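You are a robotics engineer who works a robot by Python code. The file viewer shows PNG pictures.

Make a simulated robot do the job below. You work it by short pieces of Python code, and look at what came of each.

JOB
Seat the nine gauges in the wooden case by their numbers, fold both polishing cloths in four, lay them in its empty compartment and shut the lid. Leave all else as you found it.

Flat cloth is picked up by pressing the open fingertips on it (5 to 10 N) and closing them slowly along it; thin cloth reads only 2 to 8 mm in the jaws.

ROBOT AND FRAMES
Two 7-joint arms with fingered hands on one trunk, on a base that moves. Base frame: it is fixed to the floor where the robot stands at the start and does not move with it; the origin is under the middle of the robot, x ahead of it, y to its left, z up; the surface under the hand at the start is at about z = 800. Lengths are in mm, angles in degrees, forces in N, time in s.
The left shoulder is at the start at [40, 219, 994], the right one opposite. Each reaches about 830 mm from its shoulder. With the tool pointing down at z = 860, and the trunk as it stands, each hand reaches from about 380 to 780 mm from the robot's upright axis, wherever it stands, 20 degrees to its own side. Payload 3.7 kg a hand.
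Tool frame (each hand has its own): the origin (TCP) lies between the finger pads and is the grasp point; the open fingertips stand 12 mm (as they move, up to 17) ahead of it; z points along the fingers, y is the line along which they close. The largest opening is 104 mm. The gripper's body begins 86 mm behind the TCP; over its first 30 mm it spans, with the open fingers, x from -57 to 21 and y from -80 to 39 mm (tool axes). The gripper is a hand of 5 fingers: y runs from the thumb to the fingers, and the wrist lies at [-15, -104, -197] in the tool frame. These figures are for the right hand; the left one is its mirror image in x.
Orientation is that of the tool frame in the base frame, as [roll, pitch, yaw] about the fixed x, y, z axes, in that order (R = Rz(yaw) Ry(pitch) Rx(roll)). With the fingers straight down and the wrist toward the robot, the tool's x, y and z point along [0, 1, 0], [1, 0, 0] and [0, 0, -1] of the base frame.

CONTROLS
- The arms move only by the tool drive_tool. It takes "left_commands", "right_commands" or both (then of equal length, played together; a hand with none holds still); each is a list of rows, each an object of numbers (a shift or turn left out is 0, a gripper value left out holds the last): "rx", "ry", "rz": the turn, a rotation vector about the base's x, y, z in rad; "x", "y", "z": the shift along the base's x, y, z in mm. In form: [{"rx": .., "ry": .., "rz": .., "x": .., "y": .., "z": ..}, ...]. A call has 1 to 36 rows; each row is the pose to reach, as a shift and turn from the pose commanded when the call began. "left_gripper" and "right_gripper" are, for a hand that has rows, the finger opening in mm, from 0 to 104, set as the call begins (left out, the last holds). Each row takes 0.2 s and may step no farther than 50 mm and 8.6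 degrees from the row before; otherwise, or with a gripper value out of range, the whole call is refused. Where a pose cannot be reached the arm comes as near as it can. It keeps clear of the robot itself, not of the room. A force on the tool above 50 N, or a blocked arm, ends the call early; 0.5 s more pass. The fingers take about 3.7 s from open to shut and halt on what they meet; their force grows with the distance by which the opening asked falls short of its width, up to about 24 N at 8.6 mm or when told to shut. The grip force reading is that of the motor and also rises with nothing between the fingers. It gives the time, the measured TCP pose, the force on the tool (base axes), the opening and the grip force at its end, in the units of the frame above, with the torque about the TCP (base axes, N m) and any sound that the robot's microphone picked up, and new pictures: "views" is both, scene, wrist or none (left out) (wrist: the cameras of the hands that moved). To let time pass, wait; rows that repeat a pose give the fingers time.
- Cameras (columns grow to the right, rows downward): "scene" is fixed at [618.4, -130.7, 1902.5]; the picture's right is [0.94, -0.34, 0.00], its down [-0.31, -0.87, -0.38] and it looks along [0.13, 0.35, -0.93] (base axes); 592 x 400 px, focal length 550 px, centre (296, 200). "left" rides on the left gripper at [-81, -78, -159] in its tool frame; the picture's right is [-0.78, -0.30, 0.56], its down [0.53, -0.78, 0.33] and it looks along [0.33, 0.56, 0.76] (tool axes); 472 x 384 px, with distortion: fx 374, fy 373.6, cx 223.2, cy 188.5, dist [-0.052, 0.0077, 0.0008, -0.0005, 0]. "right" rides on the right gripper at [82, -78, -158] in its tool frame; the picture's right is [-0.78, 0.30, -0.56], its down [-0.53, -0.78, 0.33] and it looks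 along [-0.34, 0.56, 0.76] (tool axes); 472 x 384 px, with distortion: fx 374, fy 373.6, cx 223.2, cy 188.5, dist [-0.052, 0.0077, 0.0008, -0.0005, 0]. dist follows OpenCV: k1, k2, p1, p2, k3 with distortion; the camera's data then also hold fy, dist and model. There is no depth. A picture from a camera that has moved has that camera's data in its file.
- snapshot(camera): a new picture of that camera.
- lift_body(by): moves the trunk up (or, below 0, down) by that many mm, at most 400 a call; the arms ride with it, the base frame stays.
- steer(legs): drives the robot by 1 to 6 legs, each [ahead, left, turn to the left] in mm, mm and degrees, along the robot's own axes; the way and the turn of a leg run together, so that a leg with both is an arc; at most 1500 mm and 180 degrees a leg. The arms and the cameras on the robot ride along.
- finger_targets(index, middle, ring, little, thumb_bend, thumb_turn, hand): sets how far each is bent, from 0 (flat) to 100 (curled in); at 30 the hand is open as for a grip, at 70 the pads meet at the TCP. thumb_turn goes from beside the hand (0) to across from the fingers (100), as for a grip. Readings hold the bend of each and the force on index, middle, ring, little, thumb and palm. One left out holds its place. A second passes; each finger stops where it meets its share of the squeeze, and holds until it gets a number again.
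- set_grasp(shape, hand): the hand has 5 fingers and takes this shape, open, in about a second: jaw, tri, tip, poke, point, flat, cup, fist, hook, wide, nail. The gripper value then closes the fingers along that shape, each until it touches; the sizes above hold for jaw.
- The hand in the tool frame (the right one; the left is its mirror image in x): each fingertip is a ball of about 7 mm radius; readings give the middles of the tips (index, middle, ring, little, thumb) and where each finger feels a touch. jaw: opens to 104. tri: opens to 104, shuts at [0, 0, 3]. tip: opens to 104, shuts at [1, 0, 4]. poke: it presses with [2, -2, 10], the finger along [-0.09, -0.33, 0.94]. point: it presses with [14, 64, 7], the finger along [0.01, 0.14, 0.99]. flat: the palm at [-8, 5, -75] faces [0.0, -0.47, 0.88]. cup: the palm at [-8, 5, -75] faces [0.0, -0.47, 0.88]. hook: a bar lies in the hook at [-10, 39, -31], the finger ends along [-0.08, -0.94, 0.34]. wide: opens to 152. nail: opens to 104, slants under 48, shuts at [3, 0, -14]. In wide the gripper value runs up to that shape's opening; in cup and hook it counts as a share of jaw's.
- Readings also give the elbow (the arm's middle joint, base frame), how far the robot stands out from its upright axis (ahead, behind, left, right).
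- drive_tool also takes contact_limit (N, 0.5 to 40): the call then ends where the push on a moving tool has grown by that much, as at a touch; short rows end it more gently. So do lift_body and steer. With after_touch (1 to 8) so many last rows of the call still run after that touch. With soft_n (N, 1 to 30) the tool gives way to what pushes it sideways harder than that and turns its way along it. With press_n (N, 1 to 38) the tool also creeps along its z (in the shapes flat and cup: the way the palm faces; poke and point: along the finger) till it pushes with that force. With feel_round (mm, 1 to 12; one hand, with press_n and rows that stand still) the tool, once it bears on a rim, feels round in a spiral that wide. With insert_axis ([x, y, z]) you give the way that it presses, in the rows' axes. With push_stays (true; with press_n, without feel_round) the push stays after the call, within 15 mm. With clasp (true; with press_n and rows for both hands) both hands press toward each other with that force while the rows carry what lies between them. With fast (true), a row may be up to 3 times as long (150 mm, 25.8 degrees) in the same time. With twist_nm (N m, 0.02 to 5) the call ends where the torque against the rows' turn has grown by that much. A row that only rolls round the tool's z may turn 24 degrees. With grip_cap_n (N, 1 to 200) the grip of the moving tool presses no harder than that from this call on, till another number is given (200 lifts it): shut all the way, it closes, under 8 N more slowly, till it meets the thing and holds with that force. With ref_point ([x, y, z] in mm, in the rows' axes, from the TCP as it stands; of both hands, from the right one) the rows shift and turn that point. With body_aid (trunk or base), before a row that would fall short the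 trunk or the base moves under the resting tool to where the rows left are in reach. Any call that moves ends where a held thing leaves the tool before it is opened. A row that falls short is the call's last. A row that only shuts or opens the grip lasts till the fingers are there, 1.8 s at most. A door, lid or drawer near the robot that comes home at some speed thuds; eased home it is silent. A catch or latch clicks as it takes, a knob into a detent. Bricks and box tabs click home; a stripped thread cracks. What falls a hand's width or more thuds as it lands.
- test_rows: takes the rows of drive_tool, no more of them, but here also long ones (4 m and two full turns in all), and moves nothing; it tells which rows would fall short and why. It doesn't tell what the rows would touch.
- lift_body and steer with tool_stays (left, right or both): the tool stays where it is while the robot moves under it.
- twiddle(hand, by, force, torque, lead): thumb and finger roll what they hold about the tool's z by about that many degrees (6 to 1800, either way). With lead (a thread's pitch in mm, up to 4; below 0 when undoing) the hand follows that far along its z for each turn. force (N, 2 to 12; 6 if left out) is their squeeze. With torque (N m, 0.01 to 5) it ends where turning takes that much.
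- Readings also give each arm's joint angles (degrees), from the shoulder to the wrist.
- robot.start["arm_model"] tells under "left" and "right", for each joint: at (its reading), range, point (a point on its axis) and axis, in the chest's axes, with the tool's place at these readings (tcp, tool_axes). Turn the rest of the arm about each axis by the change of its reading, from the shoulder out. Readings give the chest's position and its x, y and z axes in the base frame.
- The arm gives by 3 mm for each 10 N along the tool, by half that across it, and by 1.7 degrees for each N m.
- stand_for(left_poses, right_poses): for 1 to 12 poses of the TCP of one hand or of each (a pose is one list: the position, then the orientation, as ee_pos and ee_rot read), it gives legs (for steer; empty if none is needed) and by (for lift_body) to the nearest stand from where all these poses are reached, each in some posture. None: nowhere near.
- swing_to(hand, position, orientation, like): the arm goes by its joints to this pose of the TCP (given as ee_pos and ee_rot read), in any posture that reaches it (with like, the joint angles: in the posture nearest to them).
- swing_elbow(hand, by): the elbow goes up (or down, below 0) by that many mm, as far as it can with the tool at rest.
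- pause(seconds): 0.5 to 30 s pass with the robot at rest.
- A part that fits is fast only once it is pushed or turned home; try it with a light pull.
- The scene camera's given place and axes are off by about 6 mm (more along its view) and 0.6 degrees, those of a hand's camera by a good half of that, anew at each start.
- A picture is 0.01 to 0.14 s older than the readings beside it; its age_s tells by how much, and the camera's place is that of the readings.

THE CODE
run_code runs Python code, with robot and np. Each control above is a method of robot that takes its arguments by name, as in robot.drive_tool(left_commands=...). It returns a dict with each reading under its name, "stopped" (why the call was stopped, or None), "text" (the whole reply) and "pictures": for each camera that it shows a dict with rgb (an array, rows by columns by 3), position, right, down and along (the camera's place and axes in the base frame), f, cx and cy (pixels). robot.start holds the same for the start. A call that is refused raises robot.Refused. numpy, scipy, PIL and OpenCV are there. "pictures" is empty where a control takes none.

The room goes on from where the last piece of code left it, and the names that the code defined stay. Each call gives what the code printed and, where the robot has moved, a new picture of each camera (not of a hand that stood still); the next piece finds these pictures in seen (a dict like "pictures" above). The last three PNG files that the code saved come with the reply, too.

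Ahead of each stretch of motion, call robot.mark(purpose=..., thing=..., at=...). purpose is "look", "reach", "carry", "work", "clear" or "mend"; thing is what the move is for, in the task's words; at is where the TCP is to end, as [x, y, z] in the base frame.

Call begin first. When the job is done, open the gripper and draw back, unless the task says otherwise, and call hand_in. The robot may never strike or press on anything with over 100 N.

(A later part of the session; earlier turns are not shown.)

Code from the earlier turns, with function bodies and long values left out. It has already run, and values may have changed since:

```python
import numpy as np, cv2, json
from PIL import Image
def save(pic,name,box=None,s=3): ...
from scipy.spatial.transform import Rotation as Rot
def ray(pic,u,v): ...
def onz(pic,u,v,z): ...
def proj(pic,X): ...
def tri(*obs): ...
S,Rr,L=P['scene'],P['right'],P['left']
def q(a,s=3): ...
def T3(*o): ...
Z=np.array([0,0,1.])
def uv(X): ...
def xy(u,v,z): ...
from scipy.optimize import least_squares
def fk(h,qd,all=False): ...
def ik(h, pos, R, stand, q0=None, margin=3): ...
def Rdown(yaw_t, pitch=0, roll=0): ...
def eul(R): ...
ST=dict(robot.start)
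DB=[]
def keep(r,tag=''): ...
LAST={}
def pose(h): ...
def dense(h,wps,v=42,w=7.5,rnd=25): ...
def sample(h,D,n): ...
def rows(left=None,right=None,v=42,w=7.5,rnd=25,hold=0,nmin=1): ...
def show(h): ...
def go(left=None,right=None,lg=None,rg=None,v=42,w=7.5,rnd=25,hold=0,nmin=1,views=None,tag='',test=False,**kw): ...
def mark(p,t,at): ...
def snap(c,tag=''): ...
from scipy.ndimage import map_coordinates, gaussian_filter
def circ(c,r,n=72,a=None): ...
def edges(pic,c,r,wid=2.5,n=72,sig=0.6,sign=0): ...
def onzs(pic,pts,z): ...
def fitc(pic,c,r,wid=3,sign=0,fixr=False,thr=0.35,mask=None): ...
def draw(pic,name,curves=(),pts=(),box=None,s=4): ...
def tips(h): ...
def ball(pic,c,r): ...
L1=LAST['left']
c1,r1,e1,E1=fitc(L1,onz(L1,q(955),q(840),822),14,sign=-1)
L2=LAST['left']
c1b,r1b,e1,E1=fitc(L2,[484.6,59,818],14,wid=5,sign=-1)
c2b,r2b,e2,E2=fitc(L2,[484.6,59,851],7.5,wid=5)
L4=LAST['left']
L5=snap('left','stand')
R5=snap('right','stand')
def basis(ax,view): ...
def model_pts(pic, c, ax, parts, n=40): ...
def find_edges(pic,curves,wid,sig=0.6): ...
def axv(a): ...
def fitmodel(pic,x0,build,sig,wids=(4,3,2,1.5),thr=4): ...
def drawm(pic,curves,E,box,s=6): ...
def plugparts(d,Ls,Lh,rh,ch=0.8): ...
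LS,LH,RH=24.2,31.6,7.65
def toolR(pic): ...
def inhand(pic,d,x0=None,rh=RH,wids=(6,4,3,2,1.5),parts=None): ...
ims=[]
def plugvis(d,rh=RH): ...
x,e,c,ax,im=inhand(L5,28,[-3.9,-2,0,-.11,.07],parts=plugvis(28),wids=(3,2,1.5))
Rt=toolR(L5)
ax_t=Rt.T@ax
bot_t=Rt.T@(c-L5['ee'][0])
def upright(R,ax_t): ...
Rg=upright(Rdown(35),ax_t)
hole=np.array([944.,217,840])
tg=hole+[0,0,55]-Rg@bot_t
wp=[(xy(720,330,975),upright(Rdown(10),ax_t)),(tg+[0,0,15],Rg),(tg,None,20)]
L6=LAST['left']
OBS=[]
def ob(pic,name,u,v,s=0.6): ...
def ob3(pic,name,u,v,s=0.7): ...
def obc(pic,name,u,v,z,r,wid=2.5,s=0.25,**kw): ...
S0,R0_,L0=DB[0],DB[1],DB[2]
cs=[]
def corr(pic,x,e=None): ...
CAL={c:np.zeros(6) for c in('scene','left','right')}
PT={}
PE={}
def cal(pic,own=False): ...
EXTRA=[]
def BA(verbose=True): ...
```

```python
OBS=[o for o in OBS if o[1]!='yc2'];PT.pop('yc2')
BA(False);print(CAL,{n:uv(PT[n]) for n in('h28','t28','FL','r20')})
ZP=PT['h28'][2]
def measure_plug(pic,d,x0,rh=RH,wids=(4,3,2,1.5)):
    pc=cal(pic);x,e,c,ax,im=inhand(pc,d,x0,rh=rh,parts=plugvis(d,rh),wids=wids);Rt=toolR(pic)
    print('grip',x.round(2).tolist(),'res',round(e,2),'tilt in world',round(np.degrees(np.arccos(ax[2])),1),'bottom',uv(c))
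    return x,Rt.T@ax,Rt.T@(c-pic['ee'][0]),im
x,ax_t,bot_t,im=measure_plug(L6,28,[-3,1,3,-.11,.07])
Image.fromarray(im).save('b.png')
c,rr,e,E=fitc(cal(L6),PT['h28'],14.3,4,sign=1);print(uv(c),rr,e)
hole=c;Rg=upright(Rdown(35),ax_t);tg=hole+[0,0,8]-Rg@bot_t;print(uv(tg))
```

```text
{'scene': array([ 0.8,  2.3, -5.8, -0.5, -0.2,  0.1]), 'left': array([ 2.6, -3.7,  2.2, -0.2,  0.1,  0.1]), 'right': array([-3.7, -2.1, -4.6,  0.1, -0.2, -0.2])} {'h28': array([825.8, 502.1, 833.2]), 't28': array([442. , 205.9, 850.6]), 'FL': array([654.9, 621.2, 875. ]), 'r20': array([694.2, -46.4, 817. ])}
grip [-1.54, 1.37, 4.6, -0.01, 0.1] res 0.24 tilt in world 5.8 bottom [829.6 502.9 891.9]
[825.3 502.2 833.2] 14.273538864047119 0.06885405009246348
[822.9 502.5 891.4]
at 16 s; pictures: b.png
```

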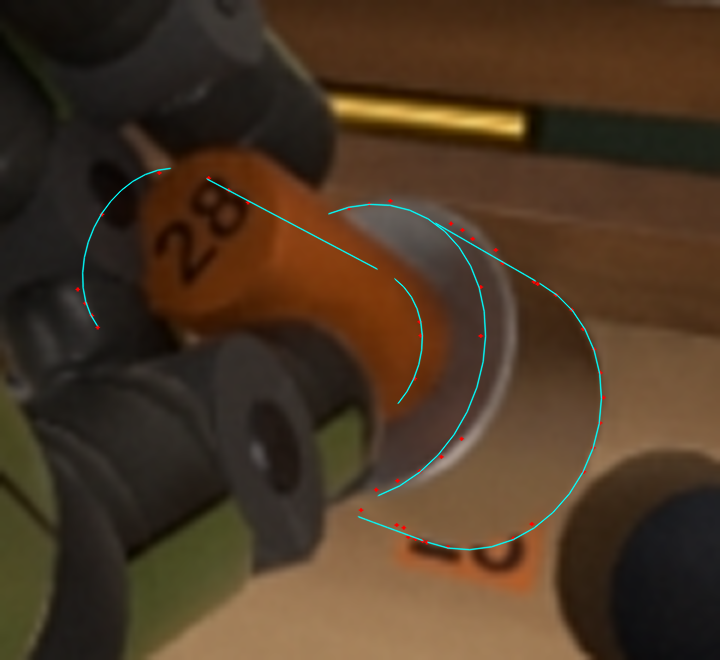

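```python
def score(pic,curves):
    im=gaussian_filter(pic['rgb'].astype(float),(.7,.7,0));tot=[]
    for cv in curves:
        p=proj(pic,cv);t=np.gradient(p,axis=0);nr=np.stack([t[:,1],-t[:,0]],1);nr/=np.linalg.norm(nr,axis=1)[:,None]
        f=lambda P_:np.stack([map_coordinates(im[...,k],[P_[:,1],P_[:,0]],order=1,mode='nearest') for k in range(3)],-1)
        tot.append(np.minimum(np.linalg.norm(f(p+.7*nr)-f(p-.7*nr),axis=1),25))
    return np.concatenate(tot).mean()
def measure_plug(pic,d,x0,rh=RH,n=14,parts=None):
    pc=cal(pic);best=None;rs=np.random.RandomState(1);pp=parts or plugvis(d,rh)
    for i in range(n):
        xi=np.array(x0,float)+(rs.randn(5)*[2,2,1.5,.05,.05] if i else 0)
        x,e,c,ax,im=inhand(pc,d,list(xi),rh=rh,parts=pp,wids=(6,4,3,2,1.5));sc=score(pc,model_pts(pc,c,ax,pp))
        if best is None or sc>best[0]:best=(sc,x,e,c,ax,im)
    sc,x,e,c,ax,im=best;Rt=toolR(pic)
    print('grip',x.round(2).tolist(),'score',round(sc,1),'res',round(e,2),'lean (u,v) deg',np.degrees(uv(ax)[:2]),'bottom',uv(c))
    return x,Rt.T@ax,Rt.T@(c-pic['ee'][0]),im
ims=[]
for Lx in (L4,L5,L6):
    x,ax_t,bot_t,im=measure_plug(Lx,28,[-5,1,3,-.1,.07]);ims.append(im)
Image.fromarray(np.hstack(ims)).save('b.png')
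Rg=upright(Rdown(35),ax_t);tg=hole+[0,0,8]-Rg@bot_t;print(uv(tg))
```

```text
grip [-7.67, -0.75, 1.77, -0.08, 0.05] score 20.1 res 0.16 lean (u,v) deg [ 2.  -5.3] bottom [438.9 207.5 919.1]
grip [-6.56, 0.9, 3.12, -0.11, 0.08] score 20.7 res 0.11 lean (u,v) deg [-1.  -7.7] bottom [640.5   8.9 917.9]
grip [-4.2, 2.95, 8.87, -0.11, 0.1] score 17.6 res 0.33 lean (u,v) deg [0.8 0.8] bottom [830.4 505.  887.9]
[819.3 504.2 895.1]
at 16 s; pictures: none, as the robot has not moved
```

View /workdir/runs/start0/b.png

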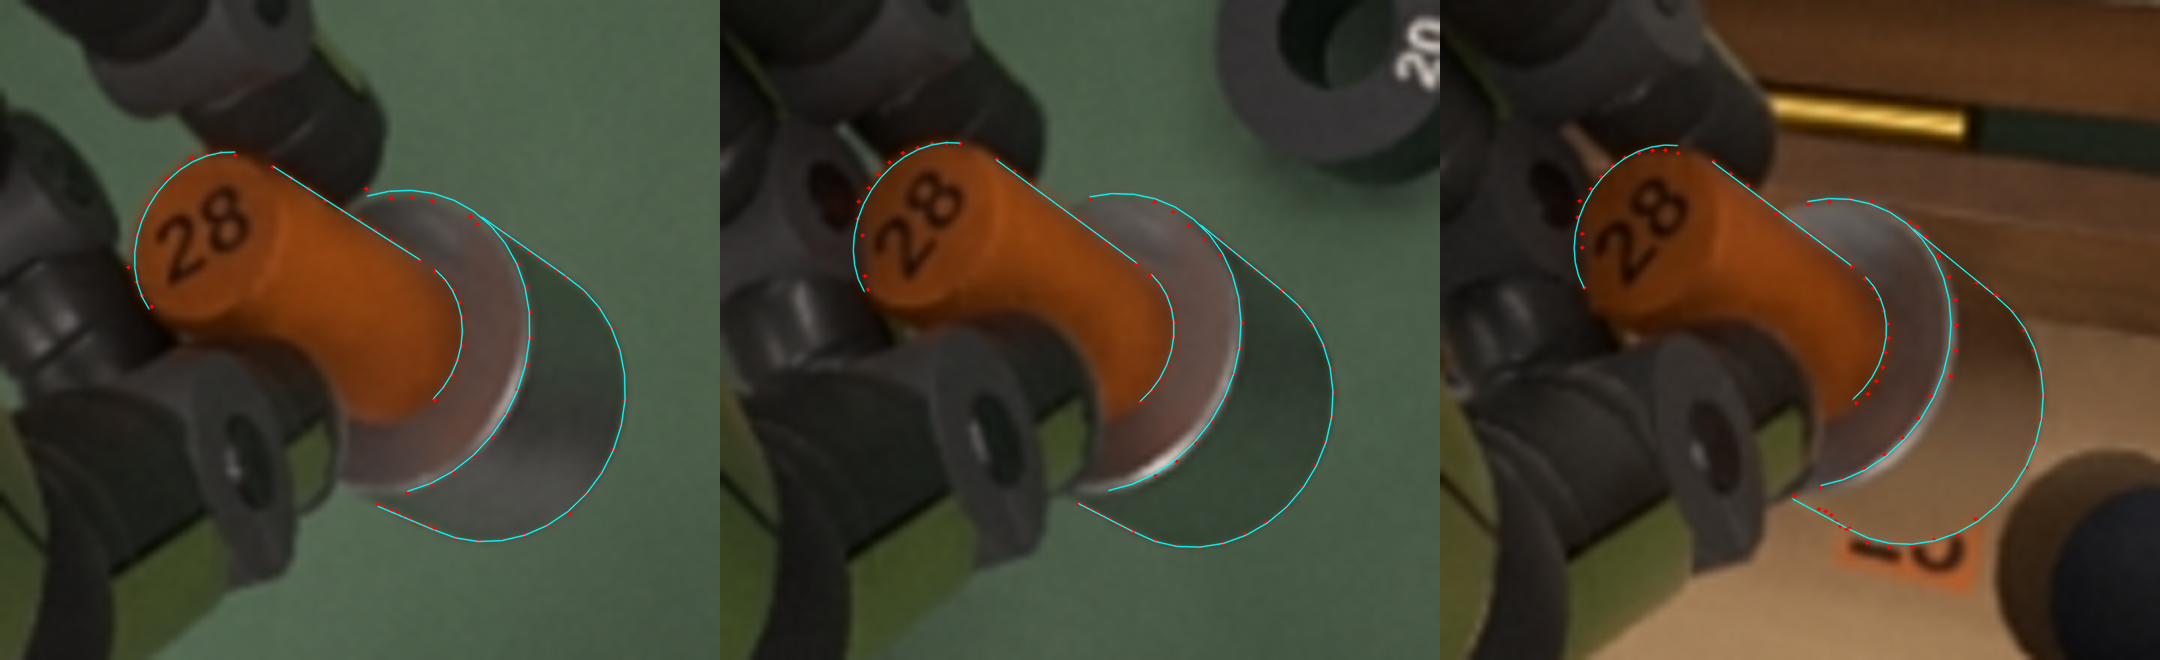

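```python
def inhand(pic,d,x0=None,rh=RH,wids=(6,4,3,2,1.5),parts=None,zp=None):
    p0=pic['ee'][0];R=toolR(pic)
    def cax(x):
        ax=R@(np.array([x[3],x[4],-1.])/np.linalg.norm([x[3],x[4],1]));return p0+R@x[:3]-ax*(LS+LH-10),ax
    b=lambda x:model_pts(pic,*cax(x),parts)
    x,e,E=fitmodel(pic,x0,b,[4,4,0.03,.3,.3],wids=wids)
    c,ax=cax(x);return x,e,c,ax,drawm(pic,b(x),E,(190,215,330,335),s=5)
def measure_plug(pic,d,x0,rh=RH,n=14,parts=None):
    pc=cal(pic);best=None;rs=np.random.RandomState(1);pp=parts or plugvis(d,rh)
    for i in range(n):
        xi=np.array(x0,float)+(rs.randn(5)*[2,2,0,.05,.05] if i else 0)
        x,e,c,ax,im=inhand(pc,d,list(xi),rh=rh,parts=pp);sc=score(pc,model_pts(pc,c,ax,pp))
        if best is None or sc>best[0]:best=(sc,x,e,c,ax,im)
    sc,x,e,c,ax,im=best;Rt=toolR(pic)
    print('grip',x.round(2).tolist(),'score',round(sc,1),'res',round(e,2),'lean (u,v) deg',np.degrees(uv(ax)[:2]),'bottom',uv(c))
    return x,Rt.T@ax,Rt.T@(c-pic['ee'][0]),im
x,ax_t,bot_t,im=measure_plug(L6,28,[-5.5,1.3,5.6,-.11,.09])
Rg=upright(Rdown(35),ax_t);tg=hole+[0,0,8]-Rg@bot_t;print(uv(tg))
mark('work','plug gauge 28 into bore 28',tg-[0,0,25])
r=go(left=[(tg,Rg,18)],views='wrist',tag='near hole28');L7=LAST['left']
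x,ax_t,bot_t,im=measure_plug(L7,28,x)
pc=cal(L7)
for n in (32,16):
    c,rr,e,E=fitc(pc,PT['h%d'%n],n/2+.3,4,sign=1);print(n,uv(c),uv(c-PT['h%d'%n]),rr,e)
im2=draw(pc,None,[proj(pc,circ(hole,14.3))],box=(190,215,330,335),s=5)
Image.fromarray(np.hstack([im,im2])).save('a.png')
```

```text
grip [-5.81, 1.16, 5.6, -0.12, 0.08] score 17.3 res 0.34 lean (u,v) deg [ 0.3 -0.5] bottom [829.8 503.8 891.2]
[820.3 506.6 891.8]
t 17.1 rows 4 stopped: None {}
left uv [820.6 507.1 891.6] rot [175.8   6.6 106.3] F [-0.2  0.1 -1.4] gap 1.7 gF 17.9 ff [14.1, 0.2, 0.0, 0.1, 18.1, 0.0] q [ 117.   72. -111.   76.   67.  -67.   58.]
grip [-5.45, 0.64, 5.6, -0.13, 0.07] score 14.7 res 0.22 lean (u,v) deg [ 0.2 -0.8] bottom [824.7 503.3 840.9]
32 [824.7 429.9 833.2] [-0.9 -0.3  0. ] 16.222455707987155 0.050722145338168545
16 [767.5 574.1 833.2] [-0.6 -0.4  0. ] 8.35394664482211 0.06002570500349336
at 17 s; pictures: scene, left, a.png
```

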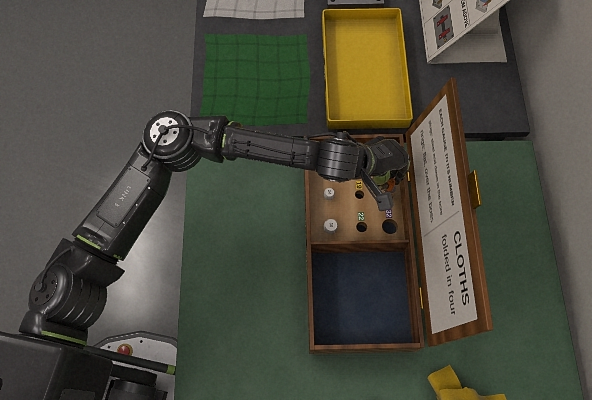

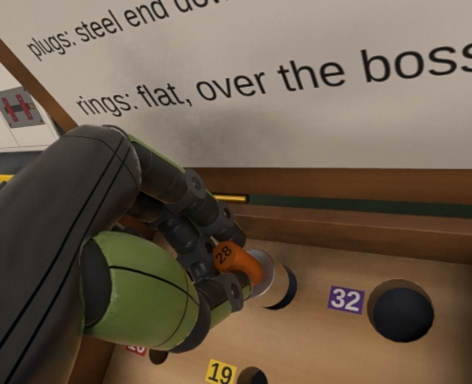

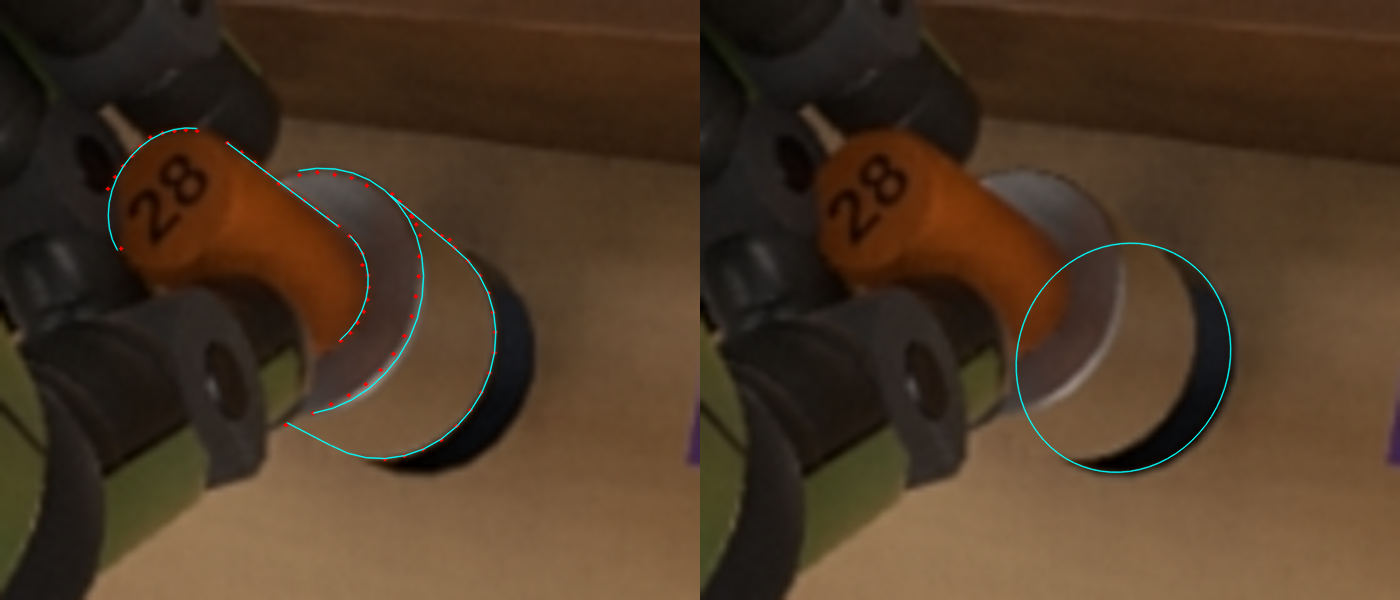

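```python
p,R=pose('left');d=xy(0.3,-1.5,0)
r=go(left=[(p+d-[0,0,3],None,4),(p+d-[0,0,26],None,4)],rnd=0,contact_limit=4,views='wrist',tag='in hole28');L8=LAST['left']
print(r['text'][:300]);print(ST['left_fingertips'])
x,ax_t,bot_t,im=measure_plug(L8,28,x)
pc=cal(L8)
Image.fromarray(np.hstack([im,draw(pc,None,[],box=(190,215,330,335),s=5)])).save('a.png')
```

```text
t 19.1 rows 8 stopped: None {}
left uv [820.8 505.6 866. ] rot [175.8   6.6 106.3] F [-0.9  0.7 -1.2] gap 0.3 gF 18.0 ff [13.3, 0.1, 0.1, 0.1, 22.1, 0.0] q [ 114.   72. -111.   77.   66.  -64.   60.]
time: 19.1
left_ee_pos: [938.8, 219.0, 866.0]
left_ee_rot: [175.8, 6.6, 106.3]
left_wrist_force: [-0.9, 0.7, -1.2]
left_torque: [0.0, -0.06, 0.0]
left_finger_gap: 0.3
left_finger_force: 18.0
left_shape: tri
left_bend: [64.0, 75.0, 100.0, 100.0, 68.0, 100.0]
left_finger forces: [13.3, 0.1, 0.1, 0.1, 
[[-8.8, 11.3, 5.1], [9.9, -6.3, -2.5], [25.0, -4.8, -64.6], [36.9, -5.9, -71.4], [-0.2, -10.8, 3.6]]
grip [-6.16, -0.02, 5.6, -0.17, 0.03] score 14.3 res 0.39 lean (u,v) deg [-0.1 -3.8] bottom [825.1 503.3 815.5]
at 19 s; pictures: scene, left, a.png
```

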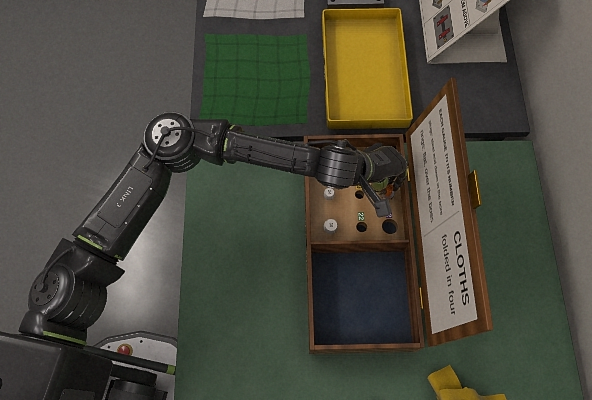

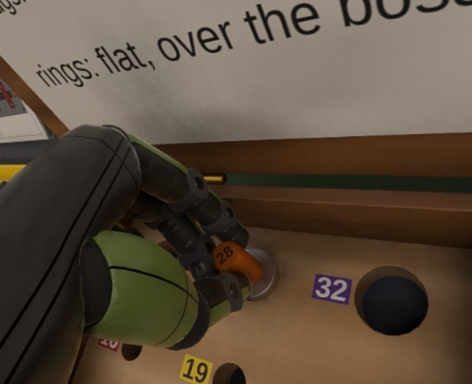

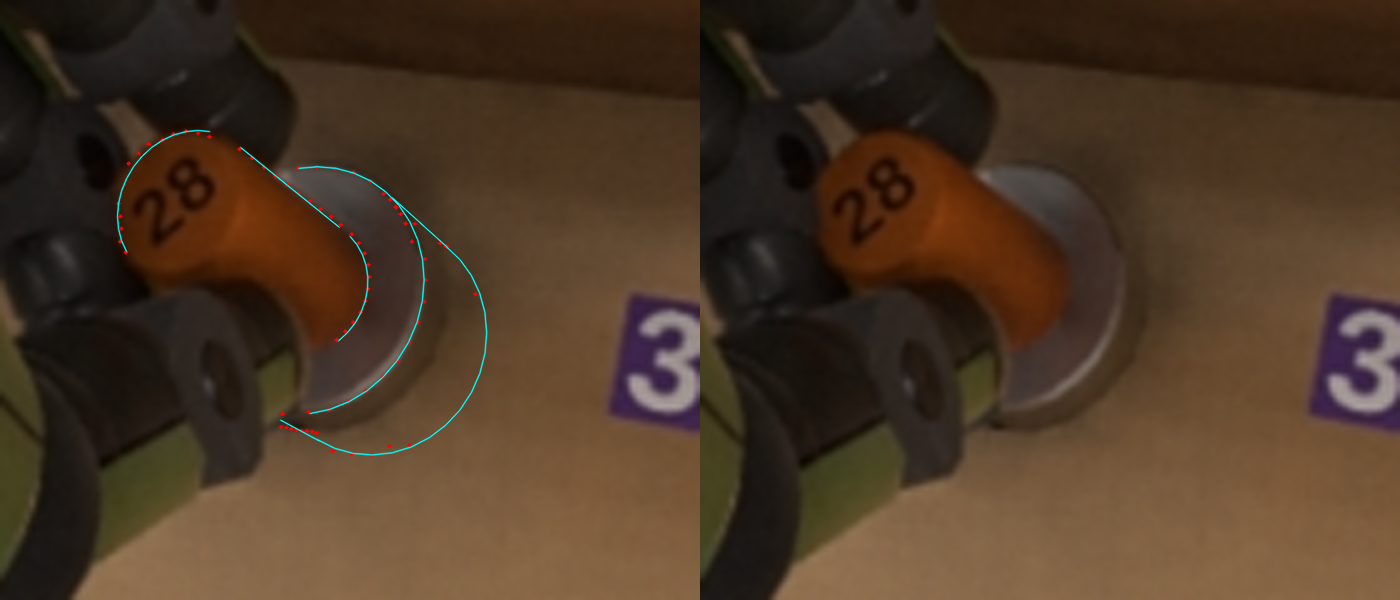

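```python
p,R=pose('left')
r=go(left=[(p-[0,0,12],None,3)],rnd=0,contact_limit=4)
print(ST['left_fingertips'],r.get('left_touch'))
p,R=pose('left')
mark('clear','plug gauge 28',p+[0,0,70])
r=go(left=[(p,None)],lg=24,hold=1,views='wrist',tag='rel28');print(ST['left_fingertips'])
draw(LAST['left'],'a.png',box=(150,170,350,340),s=5);
```

```text
t 20.4 rows 5 stopped: stopped in row 4 (left hand): the force on the tool changed by as much as was asked; the commanded pose now lies on the row's line, as far along as the tool got {}
left uv [820.6 506.  862.2] rot [175.9   6.6 106.3] F [-0.2  0.9  0.3] gap 0.7 gF 17.7 ff [14.0, 0.1, 0.0, 0.0, 22.7, 0.1] q [ 113.   73. -111.   77.   65.  -64.   60.]
[[-8.8, 11.3, 5.1], [9.9, -6.3, -2.5], [25.0, -4.8, -64.6], [36.9, -5.9, -71.4], [-0.2, -10.8, 3.6]] [[-6.8, 9.1, 4.5], None, None, None, [1.1, -6.3, 3.4]]
t 22.1 rows 2 stopped: None {}
left uv [819.7 505.7 862.3] rot [175.7   6.7 106.3] F [-3.8  0.5  0.8] gap 24.4 gF 0.0 ff [3.7, 0.0, 0.0, 0.1, 0.0, 0.0] q [ 113.   73. -111.   77.   65.  -64.   60.]
[[-8.0, 18.3, 3.7], [8.8, 19.6, 3.5], [24.8, -6.5, -56.0], [36.9, -8.3, -63.1], [0.6, -20.1, 2.7]]
at 22 s; pictures: scene, left, a.png
```

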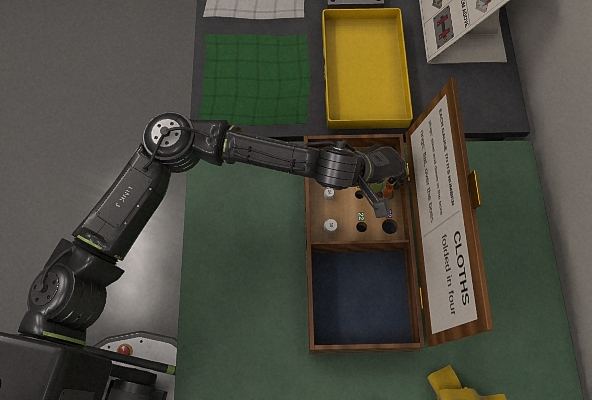

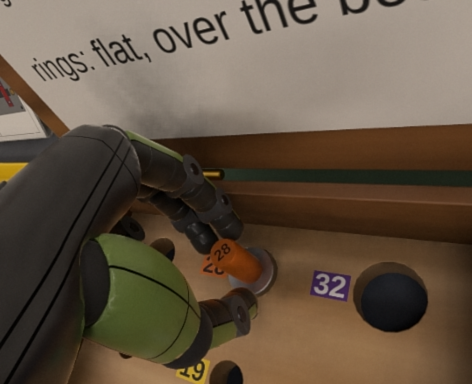

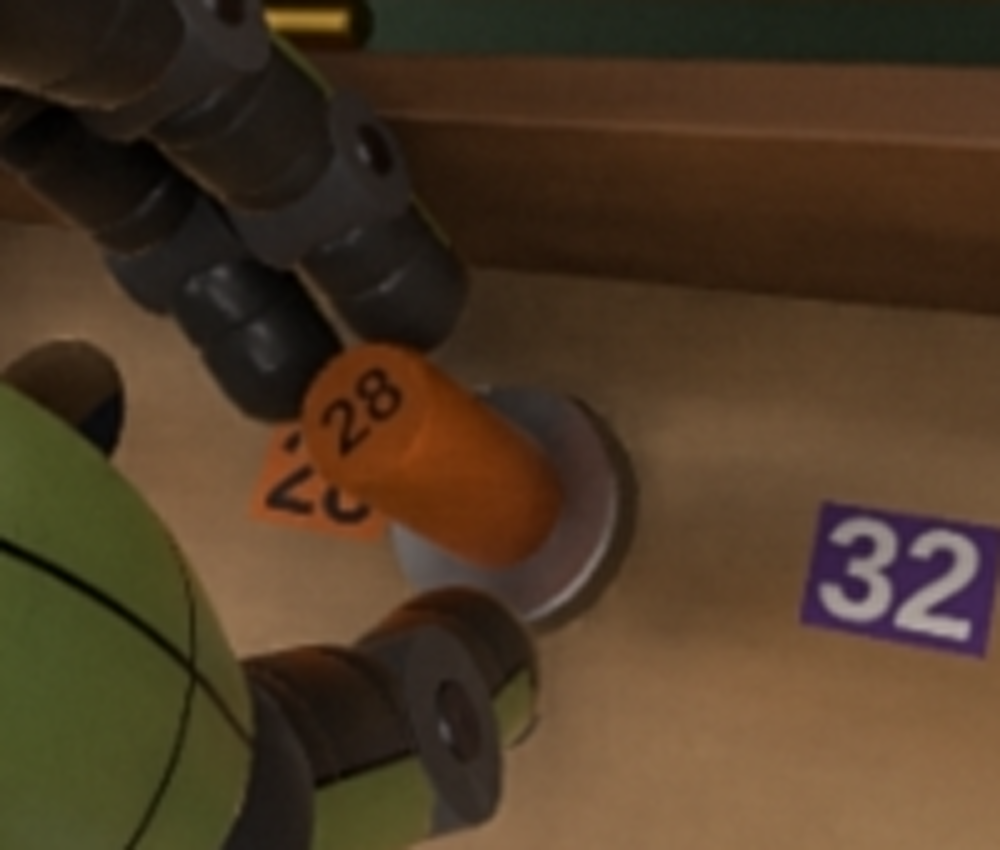

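```python
ZT=795.0
def ringparts(do,di,H): return [('c',H,do/2,-180,180),('c',H,di/2,-180,180),('c',0.5,do/2,-70,70)]
pc=cal(L5);ims=[]
for n,do,di in(('r20',42,20),('r30',54,30)):
    c=PT[n]
    b=lambda x:model_pts(pc,np.array([x[0],x[1],ZT]),Z,ringparts(x[2],x[3],x[4]))
    x_,e,E=fitmodel(pc,[c[0],c[1],do,di,21],b,[3,3,3,3,5]);print(n,uv(np.array([x_[0],x_[1],ZT])),x_[2:].round(2).tolist(),e)
    u0=proj(pc,c)[0].astype(int);ims.append(drawm(pc,b(x_),E,(u0[0]-50,u0[1]-50,u0[0]+50,u0[1]+50),s=5))
Image.fromarray(np.hstack(ims)).save('a.png')
Sc=cal(S0)
print('divider',[uv(onz(Sc,290+q(a,8),120+q(b,8),z)) for z in(875,870) for a,b in [(170,975),(170,995),(950,960),(950,980)]],T3((Sc,1228,722),(cal(L1),95,365)),uv(T3((Sc,1228,722),(cal(L1),95,365))[0]))
print('inner',[uv(onz(Sc,290+q(a,8),120+q(b,8),875)) for a,b in [(143,154),(872,140)]])
print('r24',uv(onz(cal(R0_,True),q(498),q(423),816)),'p19',uv(onz(cal(R0_,True),q(365),q(892),850.6)))
pc=cal(L1);Rt=toolR(L1);o=Rt.T@(pc['position']-L1['ee'][0])
for px in [(798,990),(780,1040),(745,1092),(690,1100),(620,1120),(590,1150)]:
    _,d=ray(pc,q(px[0]),q(px[1]));d=Rt.T@d;print([o+d*(xx-o[0])/d[0] for xx in(0,4)])
```

```text
r20 [696.4 -46.9 795. ] [42.47, 19.74, 18.19] 0.09774590593765593
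r30 [606.2 -28.2 795. ] [54.39, 29.97, 18.15] 0.09610856925643306
divider [array([661.3, 387.6, 875. ]), array([661.2, 382.5, 875. ]), array([852.7, 386.9, 875. ]), array([852.2, 381.8, 875. ]), array([661.5, 389.1, 870. ]), array([661.3, 384. , 870. ]), array([853.8, 388.5, 870. ]), array([853.3, 383.3, 870. ])] (array([934.5,  95.8, 866.8]), [0.4, 0.4]) [855.8 387.4 866.8]
inner [array([661.6, 613.9, 875. ]), array([854.2, 613.4, 875. ])]
r24 [768.8  65.  816. ] p19 [533.9 -50.9 850.6]
[array([  0. , -32.3,  23.8]), array([  4. , -30.3,  32.3])]
[array([  0. , -40.8,  11.3]), array([  4. , -39.2,  19.1])]
[array([  0. , -48.3,  -4.6]), array([  4. , -47.1,   2.6])]
[array([  0. , -48.9, -19.3]), array([  4. , -47.7, -12.9])]
[array([  0. , -50.6, -35.8]), array([  4. , -49.5, -30.1])]
[array([  0. , -53.6, -42.9]), array([  4. , -52.6, -37.6])]
at 22 s; pictures: a.png
```

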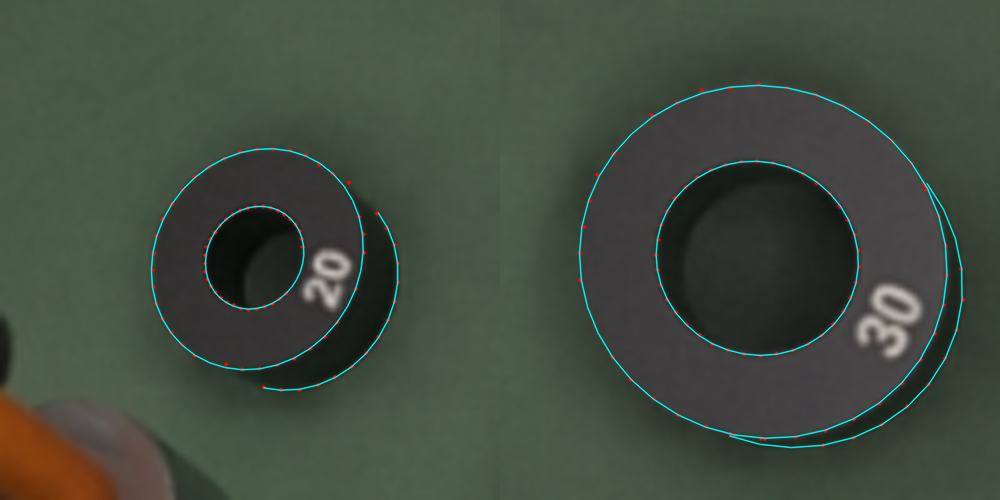

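```python
p,R=pose('left')
r=go(left=[(p+xy(-2,0,25),None,20),(p+xy(-15,-10,65),None)],views='wrist',tag='after28');L9=LAST['left']
g=xy(606.2,-28.2,810)
mark('reach','ring gauge 30',g)
r=go(left=[(xy(700,200,940),Rdown(0)),(g+[0,0,70],Rdown(-25)),(g,None,22)],lg=74,rnd=35,views='wrist',tag='at r30');Lx=LAST['left']
def fit_ring(pic,c,do,di,H=18,parts=None,wids=(6,4,2,1.5)):
    pc=cal(pic);pp=parts or [('c',H,di/2,-180,180),('c',H,do/2,-180,180),('c',0.5,do/2,-60,60)]
    b=lambda x:model_pts(pc,np.array([x[0],x[1],c[2]]),Z,pp)
    x_,e,E=fitmodel(pc,[c[0],c[1]],b,[4,4],wids=wids);C=np.array([x_[0],x_[1],c[2]])
    u0=proj(pc,C+[0,0,9])[0].astype(int);print('ring',uv(C),'in tool',toolR(pic).T@(C-pic['ee'][0]),round(e,2))
    return C,drawm(pc,b(x_),E,(u0[0]-80,u0[1]-80,u0[0]+80,u0[1]+80),s=4)
C,im=fit_ring(Lx,xy(606.2,-28.2,ZT),54.3,30);Image.fromarray(im).save('a.png');save(L9,'b.png',s=2)
```

```text
t 23.3 rows 4 stopped: None {}
left uv [805.6 495.7 927. ] rot [175.8   6.7 106.3] F [-0.2  0.  -0.2] gap 24.8 gF 0.0 ff [0.1, 0.0, 0.0, 0.0, 0.0, 0.0] q [ 119.   73. -106.   79.   66.  -74.   57.]
t 28.0 rows 18 stopped: None {}
left uv [606.4 -27.5 810.1] rot [-179.9    0.2   46.5] F [-0.1  0.   0.1] gap 74.2 gF 0.1 ff [0.0, 0.0, 0.0, 0.1, 0.0, 0.0] q [ 107.   25. -106.  116.   62.  -70.   87.]
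ring [605.7 -27.5 795. ] in tool [-0.2 -0.6 15.1] 0.38
at 28 s; pictures: scene, left, a.png, b.png
```

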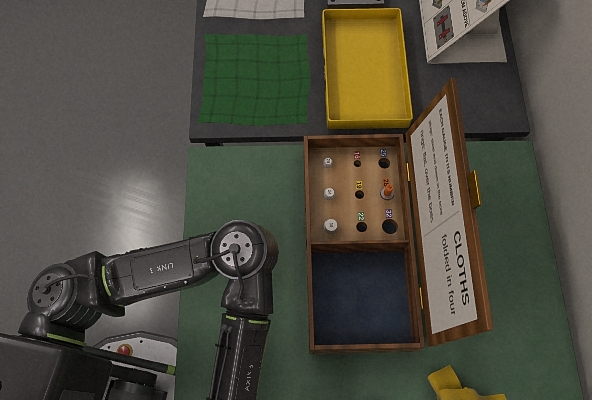

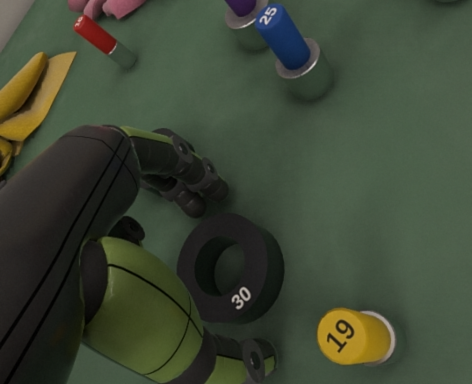

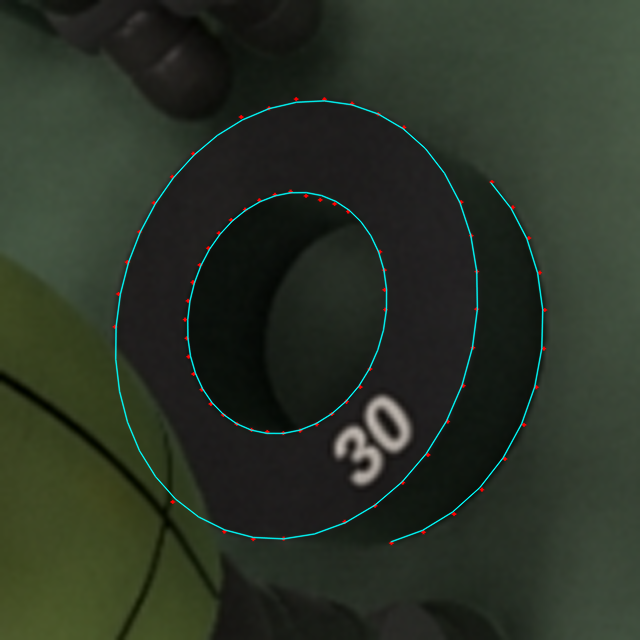

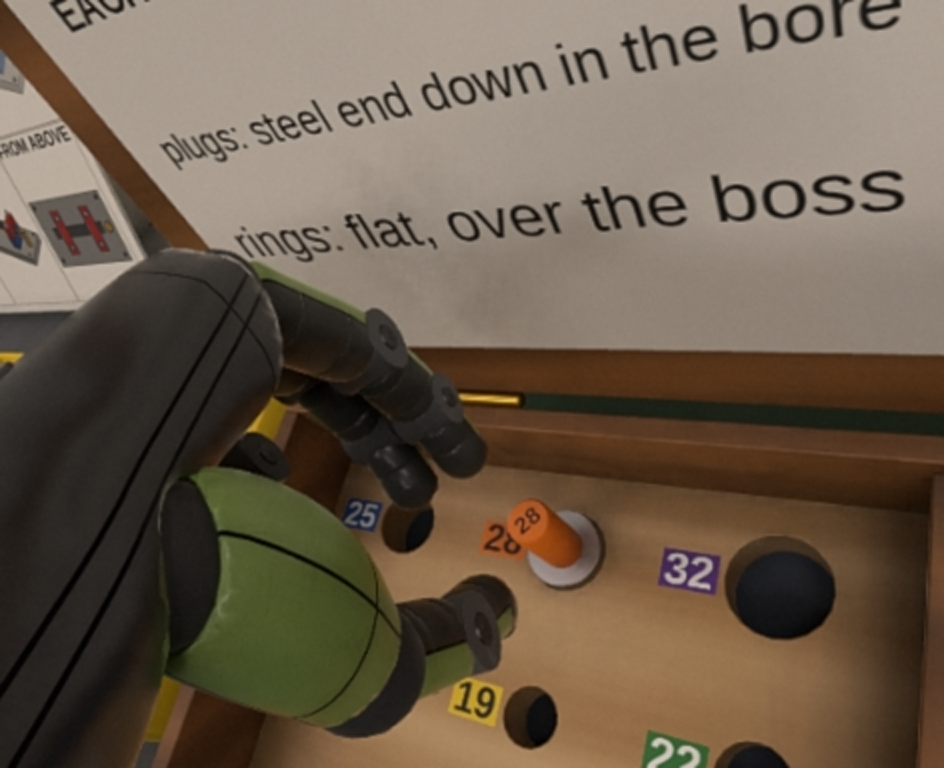

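```python
p,R=pose('left')
r=go(left=[(p,None)],lg=44,hold=1,grip_cap_n=18);print(ST['left_fingertips'],r.get('left_touch'))
assert ST['left_finger forces'][4]>4
tg=PT['b30']*[1,1,0]+[0,0,950]
mark('carry','ring gauge 30',PT['b30'])
r=go(left=[(p+[0,0,50],None,25),(xy(640,120,945),Rdown(0)),(tg,Rdown(45))],rnd=35,views='wrist',tag='over b30');Lx=LAST['left']
print(ST['left_fingertips']);save(Lx,'a.png',s=3)
```

```text
t 29.5 rows 2 stopped: None {}
left uv [607.2 -27.4 810. ] rot [-179.9    0.1   46.5] F [-0.3 -0.6  0.3] gap 45.9 gF 6.9 ff [4.5, 6.3, 0.0, 0.1, 10.1, 0.0] q [ 107.   25. -106.  116.   62.  -70.   87.]
[[-9.0, 29.2, 3.4], [9.0, 30.4, 4.4], [24.7, -6.7, -61.7], [35.2, -7.8, -68.7], [-0.6, -32.4, 3.1]] [[-6.8, 24.4, 3.8], [7.0, 26.0, 4.9], None, None, [0.3, -27.1, 3.1]]
t 33.6 rows 15 stopped: None {}
left uv [701.8 429.4 949.7] rot [179.9   0.1 116.1] F [-0.7 -0.1 -1.9] gap 46.2 gF 6.3 ff [2.4, 3.6, 0.0, 0.1, 6.0, 0.0] q [ 130.   74. -109.  102.   67. -101.   77.]
[[-9.0, 29.2, 3.4], [7.6, 29.2, 4.0], [24.4, -5.2, -66.6], [37.6, -6.4, -70.9], [-1.1, -33.3, 3.3]]
at 34 s; pictures: scene, left, a.png
```

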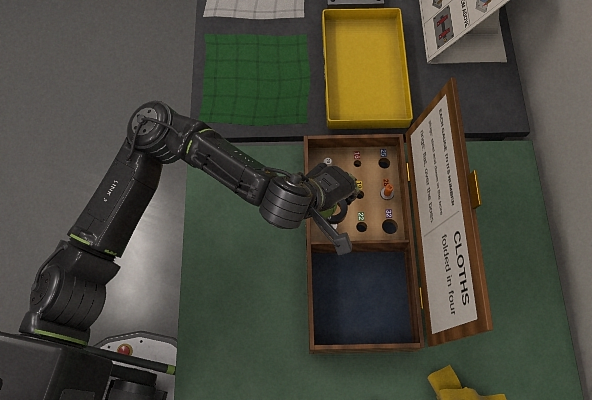

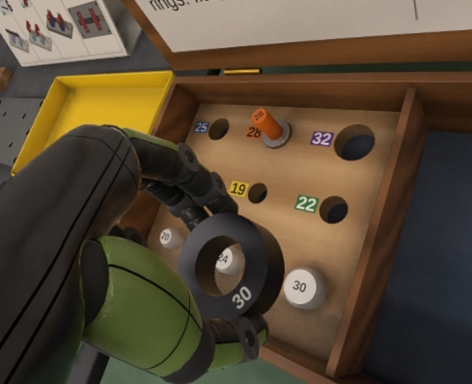

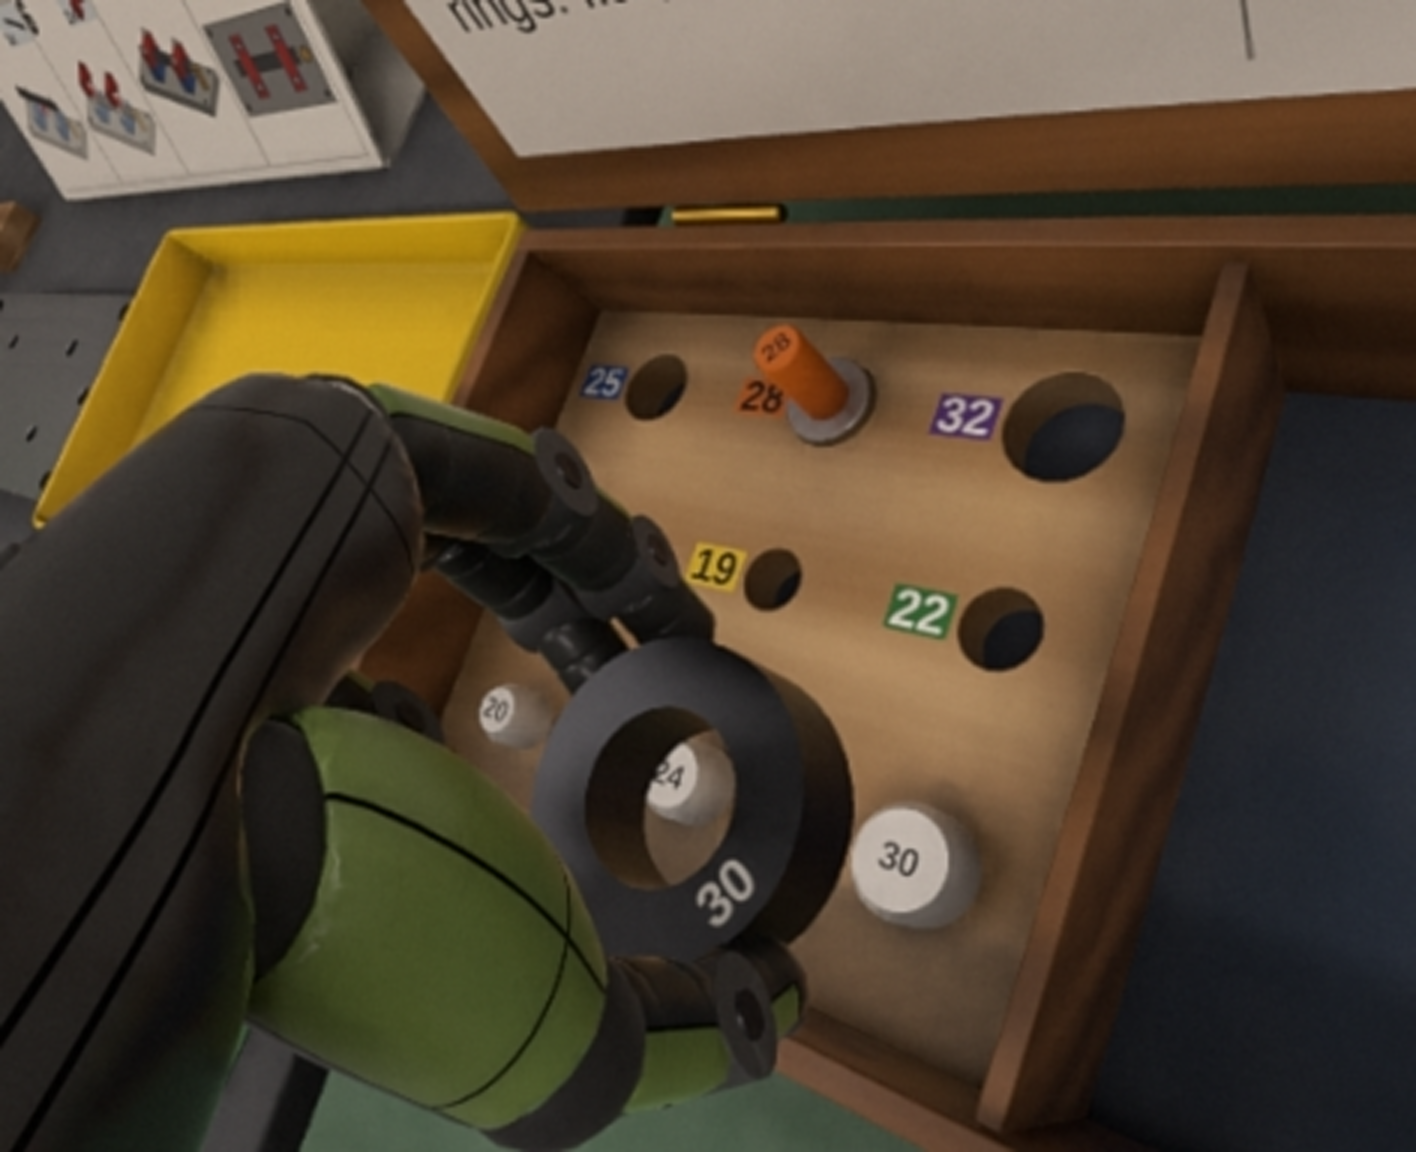

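```python
La=LAST['left'];pc=cal(La)
for n in (25,32,19,22):
    u0=proj(pc,PT['h%d'%n])[0];obc(La,'h%d'%n,u0[0],u0[1],838,n/2+.3,4,sign=1)
obc(La,'b30',q(900),q(860),852,12,3,sign=-1);ob3(La,'b20',496,710,.5)
for Lx in (L7,L9):
    for n in ((32,) if Lx is L7 else (32,19,25)):
        u0=proj(cal(Lx),PT['h%d'%n])[0];obc(Lx,'h%d'%n,u0[0],u0[1],838,n/2+.3,4,sign=1)
BA(False);print(CAL,{n:uv(PT[n]) for n in('h28','h22','b30','b24','b20','t28','FL')})
ZP=PT['h28'][2]
def ring_inhand(pic,do,di,x0,H=18):
    pc=cal(pic);p0=pic['ee'][0];R=toolR(pic)
    def cax(x):
        ax=R@(np.array([x[3],x[4],-1.])/np.linalg.norm([x[3],x[4],1]));return p0+R@x[:3]-ax*10,ax
    pp=[('c',H,di/2,-180,180),('c',H,do/2,-30,200),('c',0.3,do/2,-20,85),('c',0.3,di/2,140,220)]
    b=lambda x:model_pts(pc,*cax(x),pp);best=None;rs=np.random.RandomState(0)
    for i in range(8):
        x,e,E=fitmodel(pc,np.array(x0)+(rs.randn(5)*[1.5,1.5,0,.04,.04] if i else 0),b,[4,4,.1,.3,.3],wids=(6,4,2,1.5));sc=score(pc,b(x))
        if best is None or sc>best[0]:best=(sc,x,e,E)
    sc,x,e,E=best;c,ax=cax(x);print('ring grip',x.round(2).tolist(),round(sc,1),round(e,2),'lean',np.degrees(uv(ax)[:2]),'bottom',uv(c))
    return x,R.T@ax,R.T@(c-p0),drawm(pc,b(x),E,(160,195,320,345),s=5)
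x,ax_t,bot_t,im=ring_inhand(La,54.3,30,[0,-1,5,0,0])
pc=cal(La)
cb,rb,e,E=fitc(pc,PT['b30'],12,3,sign=-1);print('boss top',uv(cb),rb)
for n in (22,32): print(n,uv(fitc(pc,PT['h%d'%n],n/2+.3,3,sign=1)[0]-PT['h%d'%n]))
b=lambda x:model_pts(pc,np.array([x[0],x[1],ZP]),Z,[('c',x[2],x[3],-180,180),('c',0,x[4],-70,70)])
xb,e,E=fitmodel(pc,[cb[0],cb[1],15,12,14.7],b,[2,2,3,2,.01]);print(uv(np.array([xb[0],xb[1],ZP])),xb[2:],e)
Image.fromarray(np.hstack([im,drawm(pc,b(xb),E,(230,200,390,350),s=5)])).save('a.png')
```

```text
18 h25 [822.  570.9 838. ] d 25.25 res 0.11
18 h32 [820.9 428.  838. ] d 32.19 res 0.08
18 h19 [764.2 499.6 838. ] d 19.4 res 0.01
18 h22 [763.7 428.2 838. ] d 22.4 res 0.07
18 b30 [700.4 429.5 852. ] d 24.55 res 0.08
13 h32 [820.3 430.6 838. ] d 31.96 res 0.05
16 h32 [820.6 430.7 838. ] d 32.03 res 0.06
16 h19 [763.9 501.7 838. ] d 19.39 res 0.06
16 h25 [821.3 572.8 838. ] d 25.24 res 0.03
{'scene': array([ 1.4,  2.4, -5.7, -0.5, -0.2,  0.2]), 'left': array([ 2.5, -4.1,  2.7, -0.3,  0.1,  0.1]), 'right': array([-3.5, -2.1, -4.2,  0.1, -0.2, -0.2])} {'h28': array([826.3, 501.5, 832.4]), 'h22': array([768.2, 429.6, 832.4]), 'b30': array([704.2, 430.2, 848.2]), 'b24': array([704.1, 501.5, 847. ]), 'b20': array([704.3, 573.5, 849. ]), 't28': array([442.3, 205.3, 850.3]), 'FL': array([655.4, 620.6, 874.4])}
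ring grip [-1.67, -1.17, 4.99, 0.01, -0.0] 21.0 0.1 lean [-0.7  0.1] bottom [702.3 427.3 934.7]
boss top [704.3 429.7 848.2] 12.333489829353088
22 [ 0.  -0.7  0. ]
32 [-0.1 -0.8  0. ]
[704.4 429.7 832.4] [15.8 12.3 14.7] 0.10844028597919073
at 34 s; pictures: a.png
```

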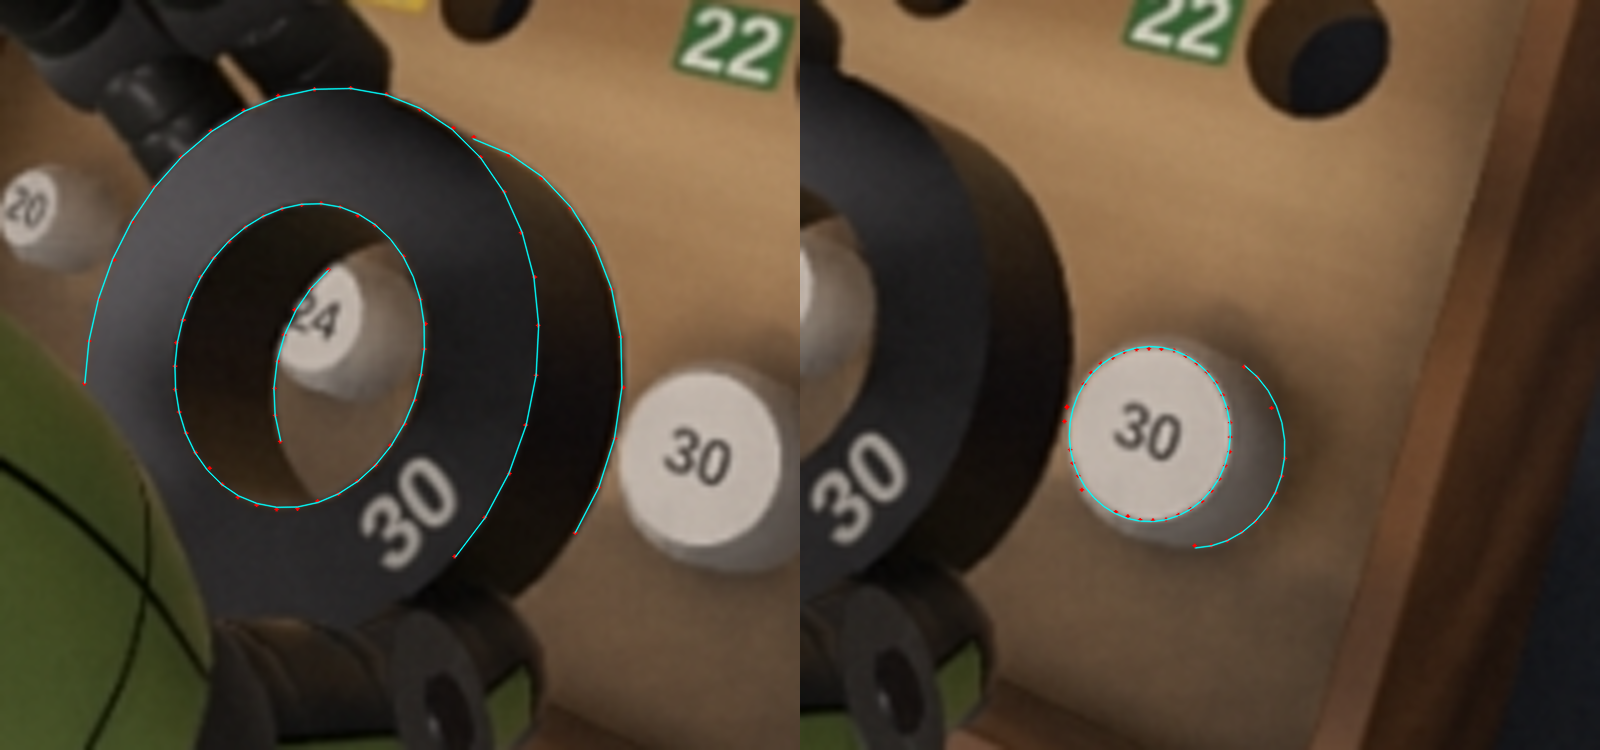

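```python
def seat(name,target,bot_t,ax_t,yaw,zhover,zend,lim=4,v=3.5):
    Rg=upright(Rdown(yaw),ax_t);t0=np.array([target[0],target[1],zhover])-Rg@bot_t
    mark('work',name,t0-[0,0,zhover-zend])
    p,R=pose('left')
    go(left=[(np.array([t0[0],t0[1],t0[2]+min(25,(p[2]-t0[2])/2)]),Rg,30),(t0,None,14)],views='wrist',tag='hover '+name)
    p,R=pose('left');e=t0-p;e[2]=0;print('pose error',e)
    r=go(left=[(p+e-[0,0,2],None,v),(p+e-[0,0,p[2]-t0[2]+zhover-zend],None,v)],rnd=0,contact_limit=lim,views='wrist',tag='in '+name)
    p,R=pose('left');print('bottom now',uv(p+R@bot_t),ST['left_fingertips'],r.get('left_touch'))
    return r
r=seat('ring gauge 30',cb,bot_t,ax_t,45,854,829)
Image.fromarray(np.hstack([draw(x_,None,box=(150,190,340,370),s=4) for x_ in DB[-2:]])).save('a.png')
```

```text
t 35.0 rows 5 stopped: None {}
left uv [704.5 431.7 868.9] rot [-179.8   -0.5  116.5] F [-0.3  0.  -2. ] gap 46.2 gF 5.0 ff [2.5, 3.8, 0.1, 0.1, 6.0, 0.0] q [ 121.   78. -112.  107.   62.  -93.   83.]
pose error [-0.4  0.2  0. ]
t 37.0 rows 9 stopped: None {}
left uv [703.9 431.7 845.7] rot [-179.9   -0.4  116.4] F [-1.  -1.   0.9] gap 46.2 gF 5.9 ff [2.2, 3.5, 0.0, 0.0, 6.4, 0.0] q [ 118.   78. -113.  108.   60.  -91.   85.]
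bottom now [704.3 429.7 830.7] [[-9.0, 29.2, 3.4], [7.6, 29.2, 4.0], [24.4, -5.2, -66.6], [37.6, -6.4, -70.9], [-1.1, -33.3, 3.3]] [[-7.3, 24.2, 3.5], [7.5, 24.6, 4.2], None, None, [-0.2, -27.1, 2.9]]
at 37 s; pictures: scene, left, a.png
```

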